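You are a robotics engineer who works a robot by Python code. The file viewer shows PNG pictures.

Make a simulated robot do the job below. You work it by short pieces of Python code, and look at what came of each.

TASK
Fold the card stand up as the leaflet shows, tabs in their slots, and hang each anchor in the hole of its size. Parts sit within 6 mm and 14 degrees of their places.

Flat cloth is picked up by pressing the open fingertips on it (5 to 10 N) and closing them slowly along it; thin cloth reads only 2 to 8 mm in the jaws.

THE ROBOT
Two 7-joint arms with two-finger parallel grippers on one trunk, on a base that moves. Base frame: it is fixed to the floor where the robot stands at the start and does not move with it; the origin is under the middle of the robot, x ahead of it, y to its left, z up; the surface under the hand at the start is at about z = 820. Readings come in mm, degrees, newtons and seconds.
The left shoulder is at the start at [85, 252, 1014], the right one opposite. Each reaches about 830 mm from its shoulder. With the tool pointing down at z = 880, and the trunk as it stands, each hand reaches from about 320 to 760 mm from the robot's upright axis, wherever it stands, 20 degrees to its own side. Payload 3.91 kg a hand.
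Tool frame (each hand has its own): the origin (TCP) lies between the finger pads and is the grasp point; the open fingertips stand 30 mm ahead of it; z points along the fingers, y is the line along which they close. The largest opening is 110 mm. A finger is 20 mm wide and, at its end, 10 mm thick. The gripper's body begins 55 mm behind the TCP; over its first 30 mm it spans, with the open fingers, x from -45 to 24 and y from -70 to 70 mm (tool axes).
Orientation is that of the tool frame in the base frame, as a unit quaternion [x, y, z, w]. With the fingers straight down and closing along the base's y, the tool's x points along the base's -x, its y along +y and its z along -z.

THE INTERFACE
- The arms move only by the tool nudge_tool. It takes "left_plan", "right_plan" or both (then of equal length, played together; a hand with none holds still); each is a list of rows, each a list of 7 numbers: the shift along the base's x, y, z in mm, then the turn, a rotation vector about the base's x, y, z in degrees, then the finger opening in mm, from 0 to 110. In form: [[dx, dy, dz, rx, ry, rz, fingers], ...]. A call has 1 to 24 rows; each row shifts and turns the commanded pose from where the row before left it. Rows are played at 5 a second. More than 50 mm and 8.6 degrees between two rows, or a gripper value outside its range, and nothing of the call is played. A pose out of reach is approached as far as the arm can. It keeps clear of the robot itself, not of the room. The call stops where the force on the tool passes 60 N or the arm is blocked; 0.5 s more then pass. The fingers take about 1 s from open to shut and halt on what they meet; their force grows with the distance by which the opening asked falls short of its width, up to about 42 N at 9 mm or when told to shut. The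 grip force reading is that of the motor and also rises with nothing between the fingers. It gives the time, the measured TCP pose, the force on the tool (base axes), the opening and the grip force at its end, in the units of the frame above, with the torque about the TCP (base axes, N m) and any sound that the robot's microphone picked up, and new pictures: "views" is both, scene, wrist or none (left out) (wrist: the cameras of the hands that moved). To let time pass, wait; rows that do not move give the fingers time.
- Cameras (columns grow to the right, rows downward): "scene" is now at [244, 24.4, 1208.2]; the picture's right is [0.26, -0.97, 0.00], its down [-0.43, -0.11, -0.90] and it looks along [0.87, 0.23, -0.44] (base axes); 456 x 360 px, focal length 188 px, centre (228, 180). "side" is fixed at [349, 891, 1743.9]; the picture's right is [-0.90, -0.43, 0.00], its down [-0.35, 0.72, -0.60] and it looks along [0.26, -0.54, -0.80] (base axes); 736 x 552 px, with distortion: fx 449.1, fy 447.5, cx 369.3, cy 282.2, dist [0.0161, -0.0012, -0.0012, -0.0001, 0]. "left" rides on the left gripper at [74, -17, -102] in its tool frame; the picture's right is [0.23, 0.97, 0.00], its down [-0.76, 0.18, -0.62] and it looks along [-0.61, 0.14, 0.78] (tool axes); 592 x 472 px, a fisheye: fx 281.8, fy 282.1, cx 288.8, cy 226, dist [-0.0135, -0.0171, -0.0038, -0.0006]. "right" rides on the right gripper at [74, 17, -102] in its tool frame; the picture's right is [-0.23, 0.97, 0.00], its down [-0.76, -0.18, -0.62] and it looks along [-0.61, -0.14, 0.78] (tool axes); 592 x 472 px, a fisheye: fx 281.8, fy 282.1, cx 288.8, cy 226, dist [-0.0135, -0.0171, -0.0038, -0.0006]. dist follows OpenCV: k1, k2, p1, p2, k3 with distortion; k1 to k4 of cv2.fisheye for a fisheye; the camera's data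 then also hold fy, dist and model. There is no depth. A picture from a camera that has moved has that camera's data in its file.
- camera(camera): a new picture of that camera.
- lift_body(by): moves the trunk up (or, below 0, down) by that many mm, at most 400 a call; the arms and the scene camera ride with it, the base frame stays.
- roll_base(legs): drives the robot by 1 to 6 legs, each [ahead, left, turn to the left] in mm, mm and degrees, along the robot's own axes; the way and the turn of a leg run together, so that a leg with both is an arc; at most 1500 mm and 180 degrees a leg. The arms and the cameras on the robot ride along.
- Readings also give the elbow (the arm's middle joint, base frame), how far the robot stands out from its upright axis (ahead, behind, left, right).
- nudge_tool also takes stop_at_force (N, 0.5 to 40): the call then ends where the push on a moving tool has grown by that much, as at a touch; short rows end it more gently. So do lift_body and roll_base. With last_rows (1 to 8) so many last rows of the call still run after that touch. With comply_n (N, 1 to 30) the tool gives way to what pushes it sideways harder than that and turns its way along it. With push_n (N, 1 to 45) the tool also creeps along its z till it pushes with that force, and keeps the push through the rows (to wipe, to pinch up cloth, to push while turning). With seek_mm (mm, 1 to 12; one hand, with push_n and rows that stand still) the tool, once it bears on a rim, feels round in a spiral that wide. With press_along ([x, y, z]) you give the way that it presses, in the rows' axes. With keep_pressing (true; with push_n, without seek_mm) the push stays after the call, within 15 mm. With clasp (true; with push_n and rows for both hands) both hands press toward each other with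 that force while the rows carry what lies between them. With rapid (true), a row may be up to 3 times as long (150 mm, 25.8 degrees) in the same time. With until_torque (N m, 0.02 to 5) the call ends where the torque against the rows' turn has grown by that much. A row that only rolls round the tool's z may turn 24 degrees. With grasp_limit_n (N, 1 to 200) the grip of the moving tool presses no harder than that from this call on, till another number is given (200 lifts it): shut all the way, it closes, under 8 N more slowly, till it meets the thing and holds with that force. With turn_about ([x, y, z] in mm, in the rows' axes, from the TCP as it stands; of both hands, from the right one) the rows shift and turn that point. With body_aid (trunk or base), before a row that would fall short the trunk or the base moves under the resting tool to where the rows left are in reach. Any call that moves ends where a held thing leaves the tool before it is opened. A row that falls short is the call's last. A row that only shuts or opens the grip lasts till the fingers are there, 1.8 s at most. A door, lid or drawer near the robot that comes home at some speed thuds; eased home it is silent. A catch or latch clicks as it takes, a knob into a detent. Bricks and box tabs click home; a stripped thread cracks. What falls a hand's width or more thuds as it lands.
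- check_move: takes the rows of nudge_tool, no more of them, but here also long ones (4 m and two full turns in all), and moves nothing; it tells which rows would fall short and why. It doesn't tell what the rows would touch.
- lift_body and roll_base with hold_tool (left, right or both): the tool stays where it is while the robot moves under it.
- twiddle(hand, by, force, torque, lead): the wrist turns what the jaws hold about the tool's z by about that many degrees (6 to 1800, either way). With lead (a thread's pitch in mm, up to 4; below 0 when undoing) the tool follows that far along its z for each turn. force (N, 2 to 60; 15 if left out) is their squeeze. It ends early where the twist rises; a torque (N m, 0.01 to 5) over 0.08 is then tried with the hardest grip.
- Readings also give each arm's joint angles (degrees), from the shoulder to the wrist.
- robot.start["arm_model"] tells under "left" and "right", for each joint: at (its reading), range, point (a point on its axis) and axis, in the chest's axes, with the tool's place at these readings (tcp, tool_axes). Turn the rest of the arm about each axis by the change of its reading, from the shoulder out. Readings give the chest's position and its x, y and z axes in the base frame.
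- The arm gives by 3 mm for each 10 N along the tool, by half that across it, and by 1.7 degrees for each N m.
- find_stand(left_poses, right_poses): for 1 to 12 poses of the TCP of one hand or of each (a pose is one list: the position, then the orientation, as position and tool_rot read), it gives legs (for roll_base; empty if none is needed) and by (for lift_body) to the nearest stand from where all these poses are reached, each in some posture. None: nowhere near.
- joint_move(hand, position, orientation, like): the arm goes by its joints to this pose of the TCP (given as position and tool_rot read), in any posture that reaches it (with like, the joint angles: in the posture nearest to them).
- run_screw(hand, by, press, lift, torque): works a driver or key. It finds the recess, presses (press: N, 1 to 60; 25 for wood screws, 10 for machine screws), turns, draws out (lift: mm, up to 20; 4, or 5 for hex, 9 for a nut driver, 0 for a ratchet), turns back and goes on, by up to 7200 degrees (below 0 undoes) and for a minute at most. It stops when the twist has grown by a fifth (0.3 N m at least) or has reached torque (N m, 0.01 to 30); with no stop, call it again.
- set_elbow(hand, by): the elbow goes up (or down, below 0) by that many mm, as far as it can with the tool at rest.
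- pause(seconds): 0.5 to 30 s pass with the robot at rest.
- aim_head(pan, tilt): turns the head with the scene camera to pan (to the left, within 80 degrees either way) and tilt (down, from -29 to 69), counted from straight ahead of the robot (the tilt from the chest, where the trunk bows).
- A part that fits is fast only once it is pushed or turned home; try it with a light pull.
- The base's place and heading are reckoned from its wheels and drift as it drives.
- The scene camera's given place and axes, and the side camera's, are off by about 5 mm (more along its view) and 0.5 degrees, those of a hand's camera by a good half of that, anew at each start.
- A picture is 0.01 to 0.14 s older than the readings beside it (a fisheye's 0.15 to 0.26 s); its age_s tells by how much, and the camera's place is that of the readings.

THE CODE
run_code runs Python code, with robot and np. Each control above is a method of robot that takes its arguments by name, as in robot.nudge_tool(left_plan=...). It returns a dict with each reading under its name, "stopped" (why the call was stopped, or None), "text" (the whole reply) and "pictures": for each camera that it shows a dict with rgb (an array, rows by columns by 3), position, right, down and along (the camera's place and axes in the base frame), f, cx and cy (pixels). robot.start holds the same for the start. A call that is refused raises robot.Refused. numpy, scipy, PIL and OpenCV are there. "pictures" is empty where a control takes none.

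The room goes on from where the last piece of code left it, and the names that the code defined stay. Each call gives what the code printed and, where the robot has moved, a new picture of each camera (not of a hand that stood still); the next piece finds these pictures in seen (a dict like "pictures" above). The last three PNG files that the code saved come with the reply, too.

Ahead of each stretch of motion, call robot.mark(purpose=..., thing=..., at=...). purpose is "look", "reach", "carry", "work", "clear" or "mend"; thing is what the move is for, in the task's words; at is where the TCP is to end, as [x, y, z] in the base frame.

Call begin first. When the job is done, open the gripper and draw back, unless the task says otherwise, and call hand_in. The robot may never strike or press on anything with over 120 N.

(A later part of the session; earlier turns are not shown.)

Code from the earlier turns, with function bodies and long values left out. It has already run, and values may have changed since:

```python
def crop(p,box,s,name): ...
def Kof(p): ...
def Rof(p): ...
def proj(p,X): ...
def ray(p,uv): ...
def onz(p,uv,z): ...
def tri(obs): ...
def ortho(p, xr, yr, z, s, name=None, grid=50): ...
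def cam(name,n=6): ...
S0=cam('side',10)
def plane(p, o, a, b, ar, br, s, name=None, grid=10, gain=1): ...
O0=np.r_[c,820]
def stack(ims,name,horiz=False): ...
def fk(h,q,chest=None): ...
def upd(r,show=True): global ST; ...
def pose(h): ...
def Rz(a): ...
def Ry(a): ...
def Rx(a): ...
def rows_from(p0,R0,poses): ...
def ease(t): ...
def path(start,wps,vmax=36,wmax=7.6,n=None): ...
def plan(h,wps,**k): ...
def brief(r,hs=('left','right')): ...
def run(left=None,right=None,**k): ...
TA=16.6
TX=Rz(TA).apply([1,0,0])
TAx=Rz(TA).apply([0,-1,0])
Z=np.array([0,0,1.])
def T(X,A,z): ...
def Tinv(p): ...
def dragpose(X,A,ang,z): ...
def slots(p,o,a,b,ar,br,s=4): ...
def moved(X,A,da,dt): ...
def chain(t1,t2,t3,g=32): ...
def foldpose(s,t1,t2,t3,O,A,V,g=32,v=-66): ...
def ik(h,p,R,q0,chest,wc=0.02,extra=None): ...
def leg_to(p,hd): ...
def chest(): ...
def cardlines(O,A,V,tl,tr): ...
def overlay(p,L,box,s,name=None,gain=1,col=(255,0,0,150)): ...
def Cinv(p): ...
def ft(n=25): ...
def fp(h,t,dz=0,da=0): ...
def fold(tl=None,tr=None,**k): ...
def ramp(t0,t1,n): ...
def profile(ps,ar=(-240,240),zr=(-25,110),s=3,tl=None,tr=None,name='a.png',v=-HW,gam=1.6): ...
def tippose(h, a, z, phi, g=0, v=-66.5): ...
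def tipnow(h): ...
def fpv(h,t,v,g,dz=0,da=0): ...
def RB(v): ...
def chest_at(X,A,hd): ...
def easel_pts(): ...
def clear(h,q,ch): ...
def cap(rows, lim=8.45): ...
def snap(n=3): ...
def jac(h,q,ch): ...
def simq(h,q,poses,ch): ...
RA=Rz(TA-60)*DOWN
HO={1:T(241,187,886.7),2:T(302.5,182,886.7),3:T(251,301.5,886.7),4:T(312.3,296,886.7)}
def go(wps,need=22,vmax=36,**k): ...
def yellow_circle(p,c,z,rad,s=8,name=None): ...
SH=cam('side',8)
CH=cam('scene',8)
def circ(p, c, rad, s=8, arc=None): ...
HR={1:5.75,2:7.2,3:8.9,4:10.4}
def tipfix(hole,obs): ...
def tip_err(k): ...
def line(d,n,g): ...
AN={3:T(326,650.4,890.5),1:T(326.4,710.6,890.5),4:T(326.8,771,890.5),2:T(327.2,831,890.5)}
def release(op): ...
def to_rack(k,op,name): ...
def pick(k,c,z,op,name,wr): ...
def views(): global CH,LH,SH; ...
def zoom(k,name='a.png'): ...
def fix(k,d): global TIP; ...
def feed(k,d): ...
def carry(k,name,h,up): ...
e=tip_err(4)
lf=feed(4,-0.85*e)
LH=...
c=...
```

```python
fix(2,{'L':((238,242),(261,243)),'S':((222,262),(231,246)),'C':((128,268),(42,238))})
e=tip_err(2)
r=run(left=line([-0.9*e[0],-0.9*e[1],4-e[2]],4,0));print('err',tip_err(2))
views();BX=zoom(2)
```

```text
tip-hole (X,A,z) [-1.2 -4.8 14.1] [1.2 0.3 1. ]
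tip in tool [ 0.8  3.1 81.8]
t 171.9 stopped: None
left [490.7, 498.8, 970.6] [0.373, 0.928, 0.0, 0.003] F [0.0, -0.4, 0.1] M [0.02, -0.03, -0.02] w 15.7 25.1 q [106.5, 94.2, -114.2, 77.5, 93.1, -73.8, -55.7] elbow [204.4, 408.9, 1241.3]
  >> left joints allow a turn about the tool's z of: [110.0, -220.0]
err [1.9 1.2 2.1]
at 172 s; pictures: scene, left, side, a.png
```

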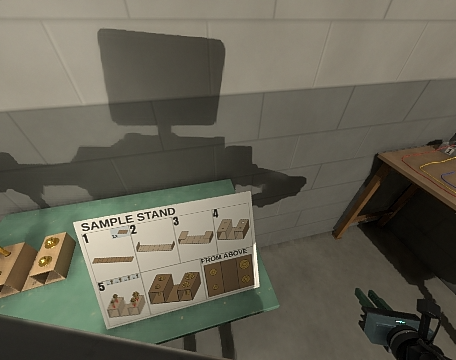

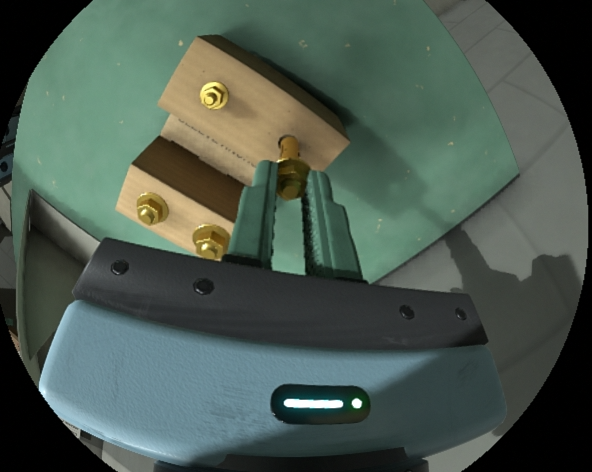

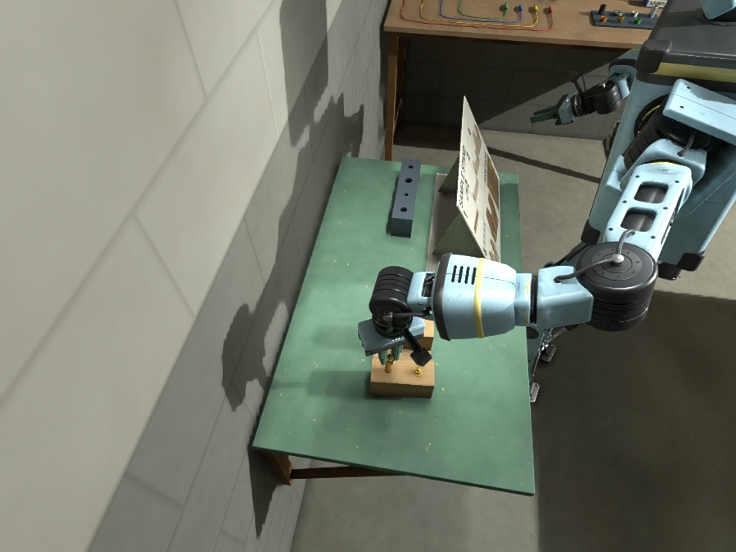

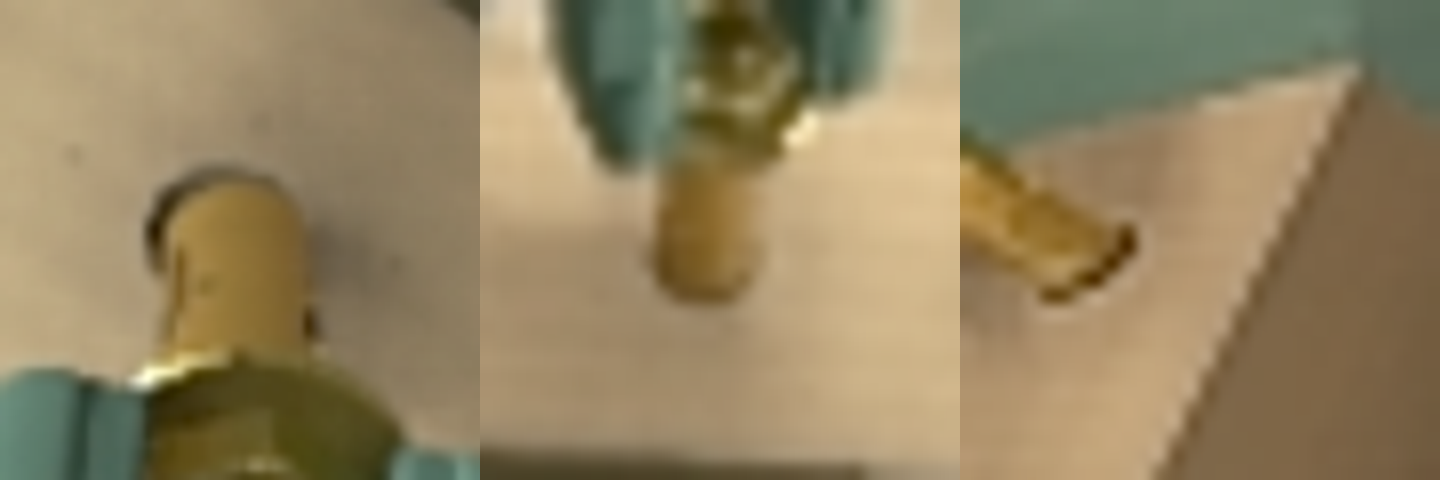

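```python
lf=feed(2,[-0.4,-0.8])
if lf<1.8:
    release(30);p,R=pose('left')
    robot.mark(purpose='clear',thing='card stand',at=T(300,255,1050).tolist())
    r=go([(p+36*Z,RA,30),(T(300,255,1050),RA,80)],vmax=28)
    r=upd(robot.pause(seconds=2),False);brief(r)
    views()
    stack([plane(q,T(0,0,888.5),TAx,TX,(130,360),(180,370),3.2) for q in (LH,SH)],'a.png',True)
    stack([overlay(CH,[],(0,215,100,310),7),overlay(LH,[],(170,0,400,200),3.3)],'b.png',True)
```

```text
t 175.9 stopped: stopped in row 16 (left hand): the force on the tool changed by as much as was asked; the commanded pose now lies on the row's line, as far along as the tool got
left [488.6, 497.9, 921.3] [0.373, 0.928, 0.001, 0.004] F [0.3, 0.1, -0.3] M [0.01, 0.01, -0.04] w 15.7 24.2 q [100.4, 90.7, -118.9, 74.4, 97.9, -63.7, -56.8] elbow [225.7, 405.4, 1238.6]
  >> left joints allow a turn about the tool's z of: [110.0, -230.0]
  >> stopped in row 16 (left hand): the force on the tool changed by as much as was asked; the commanded pose now lies on the row's line, as far along as the tool got
left to seat -0.5 [299.7 179.7 921.3]
t 176.5 stopped: None
left [488.5, 498.0, 921.3] [0.373, 0.928, 0.001, 0.004] F [0.5, 0.1, -0.6] M [0.01, 0.0, 0.0] w 31.0 0.2 q [100.4, 90.7, -118.9, 74.4, 97.9, -63.7, -56.8] elbow [225.7, 405.4, 1238.6]
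  >> left joints allow a turn about the tool's z of: [110.0, -230.0]
rows 8 min clearance (158, 'hand') end [ 111.2   95.1 -103.9   92.5   88.8  -88.7  -40.7]
t 178.6 stopped: None
left [511.5, 426.9, 1049.6] [0.37, 0.929, -0.001, 0.0] F [-0.3, -0.7, 0.2] M [0.0, 0.01, -0.01] w 80.5 0.0 q [107.3, 94.7, -100.6, 92.0, 89.3, -88.3, -40.9] elbow [202.7, 410.7, 1251.2]
  >> left joints allow a turn about the tool's z of: [130.0, -210.0]
at [ 301.4  254.3 1049.6] aim [ 300.  255. 1050.] clear (158, 'hand')
t 180.6 stopped: None
left [511.4, 426.7, 1049.4] [0.37, 0.929, -0.001, 0.0] F [1.2, 0.0, 0.0] M [0.02, 0.01, -0.03] w 80.5 0.0 q [107.3, 94.7, -100.6, 92.0, 89.3, -88.3, -40.9] elbow [202.7, 410.7, 1251.2]
right [420.9, -530.6, 902.3] [0.885, -0.04, 0.463, 0.021] F [0.7, -0.1, -0.3] M [0.0, -0.01, 0.02] w 22.0 0.1 q [12.7, 77.5, -61.3, 136.3, -27.1, -58.0, -81.2] elbow [118.4, -742.7, 1158.1]
at 181 s; pictures: scene, left, side, a.png, b.png
```

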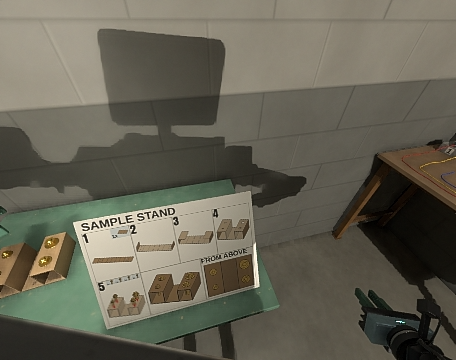

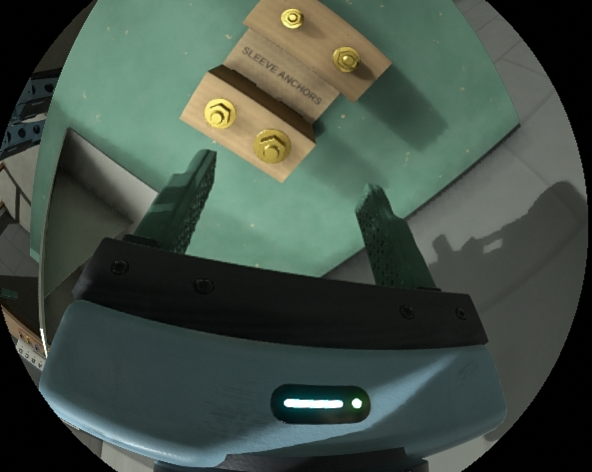

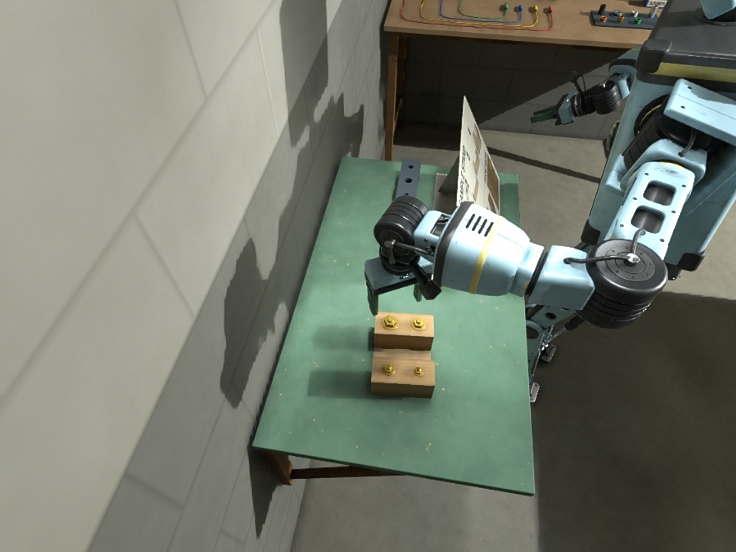

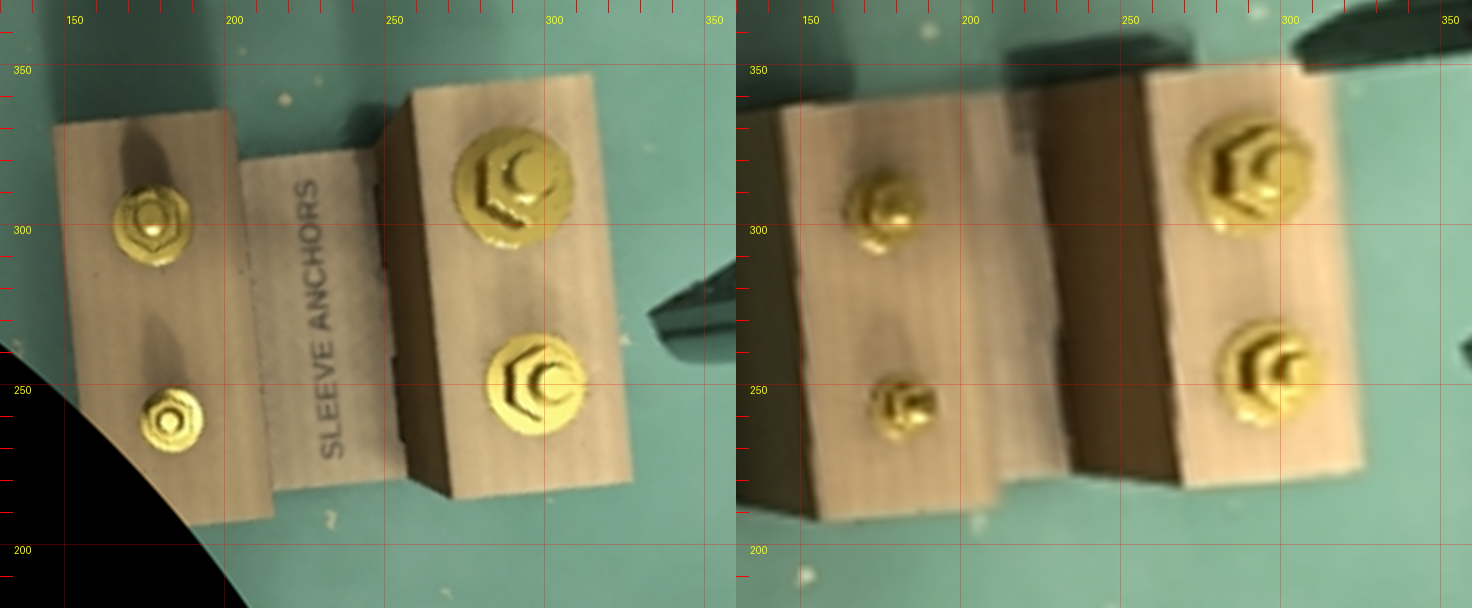

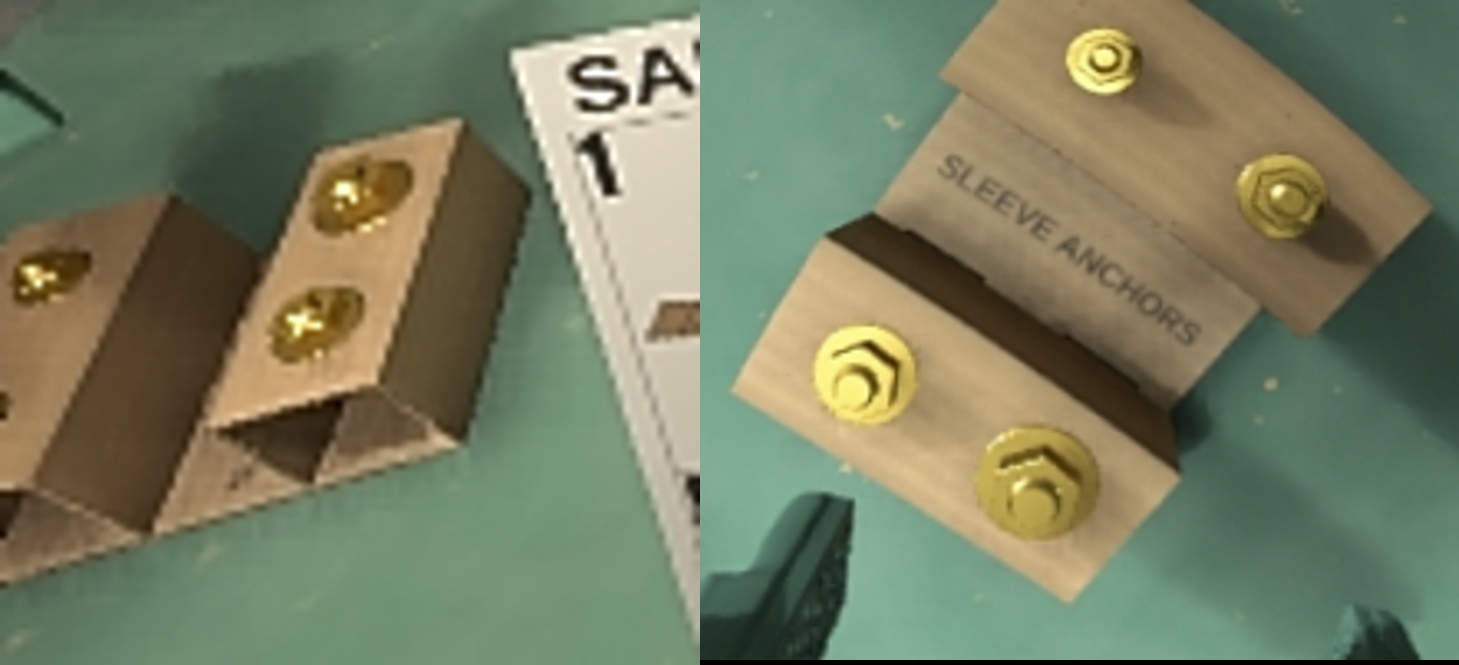

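```python
ang=TA+5.75;Vf=Rz(ang).apply([1,0,0]);Af=Rz(ang).apply([0,-1,0]);Of=T(274.8,237.5,821.5)
overlay(LH,cardlines(Of,Af,Vf,(90,90,90),(90,90,90)),(170,0,400,200),5,'a.png')
stack([overlay(S0,[],(380,85,520,295),3),overlay(SH,[],(380,85,520,295),3)],'b.png',True)
print('stand centre moved from where the card lay:',np.linalg.norm((Of-O0)[:2]).round(),'mm,',round(34.4-ang),'deg')
```

```text
stand centre moved from where the card lay: 16.0 mm, 12 deg
at 181 s; pictures: a.png, b.png
```

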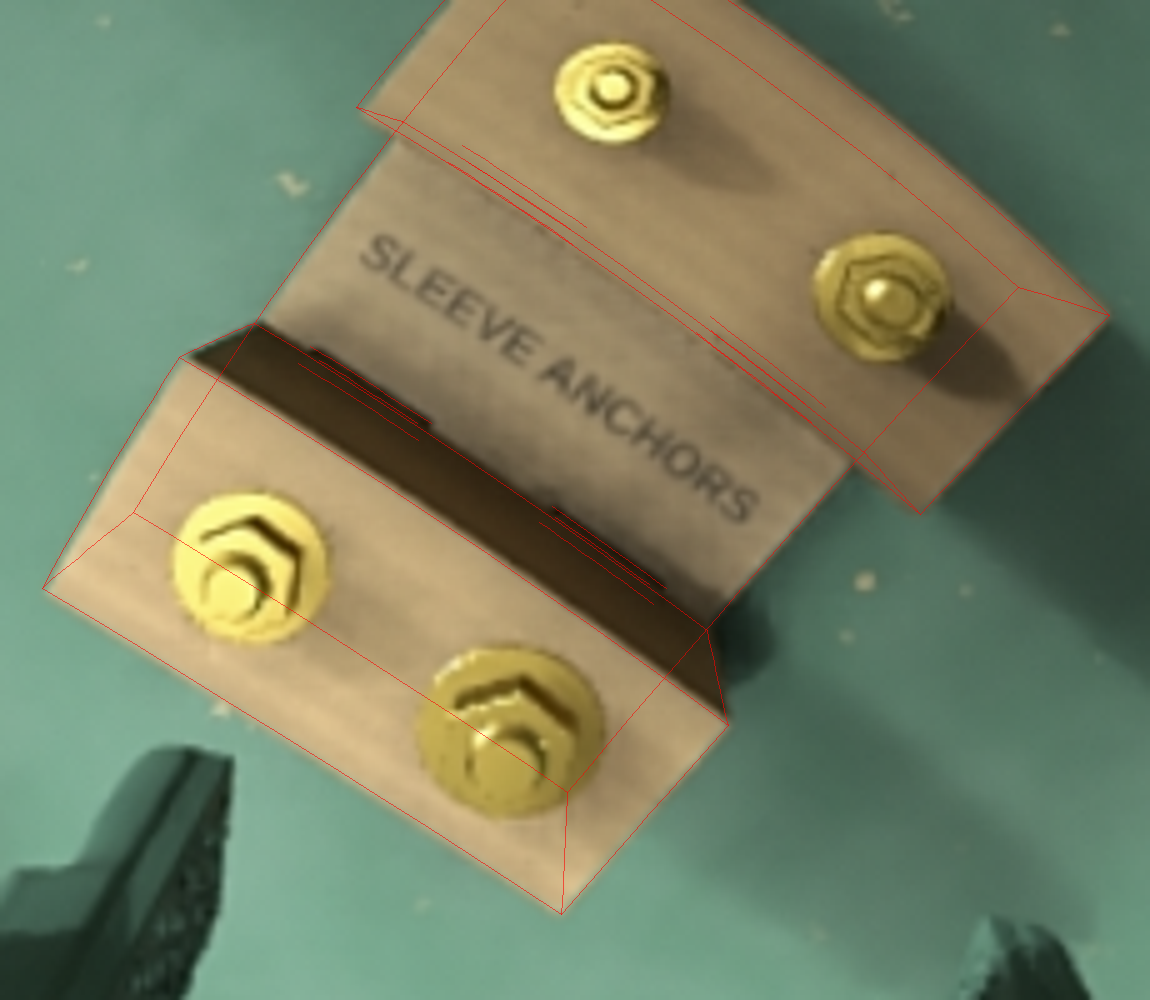

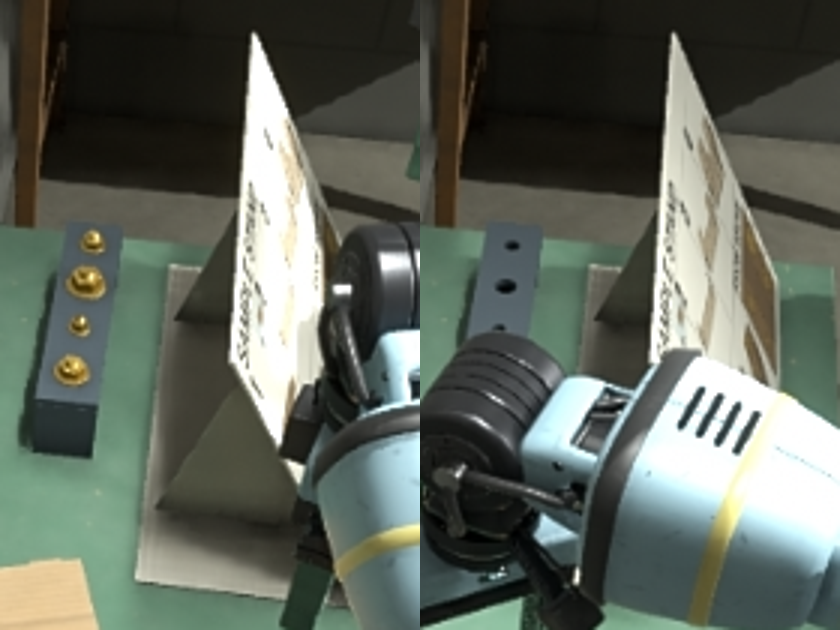

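Request:
hand_in()

```text
Handed in.
```

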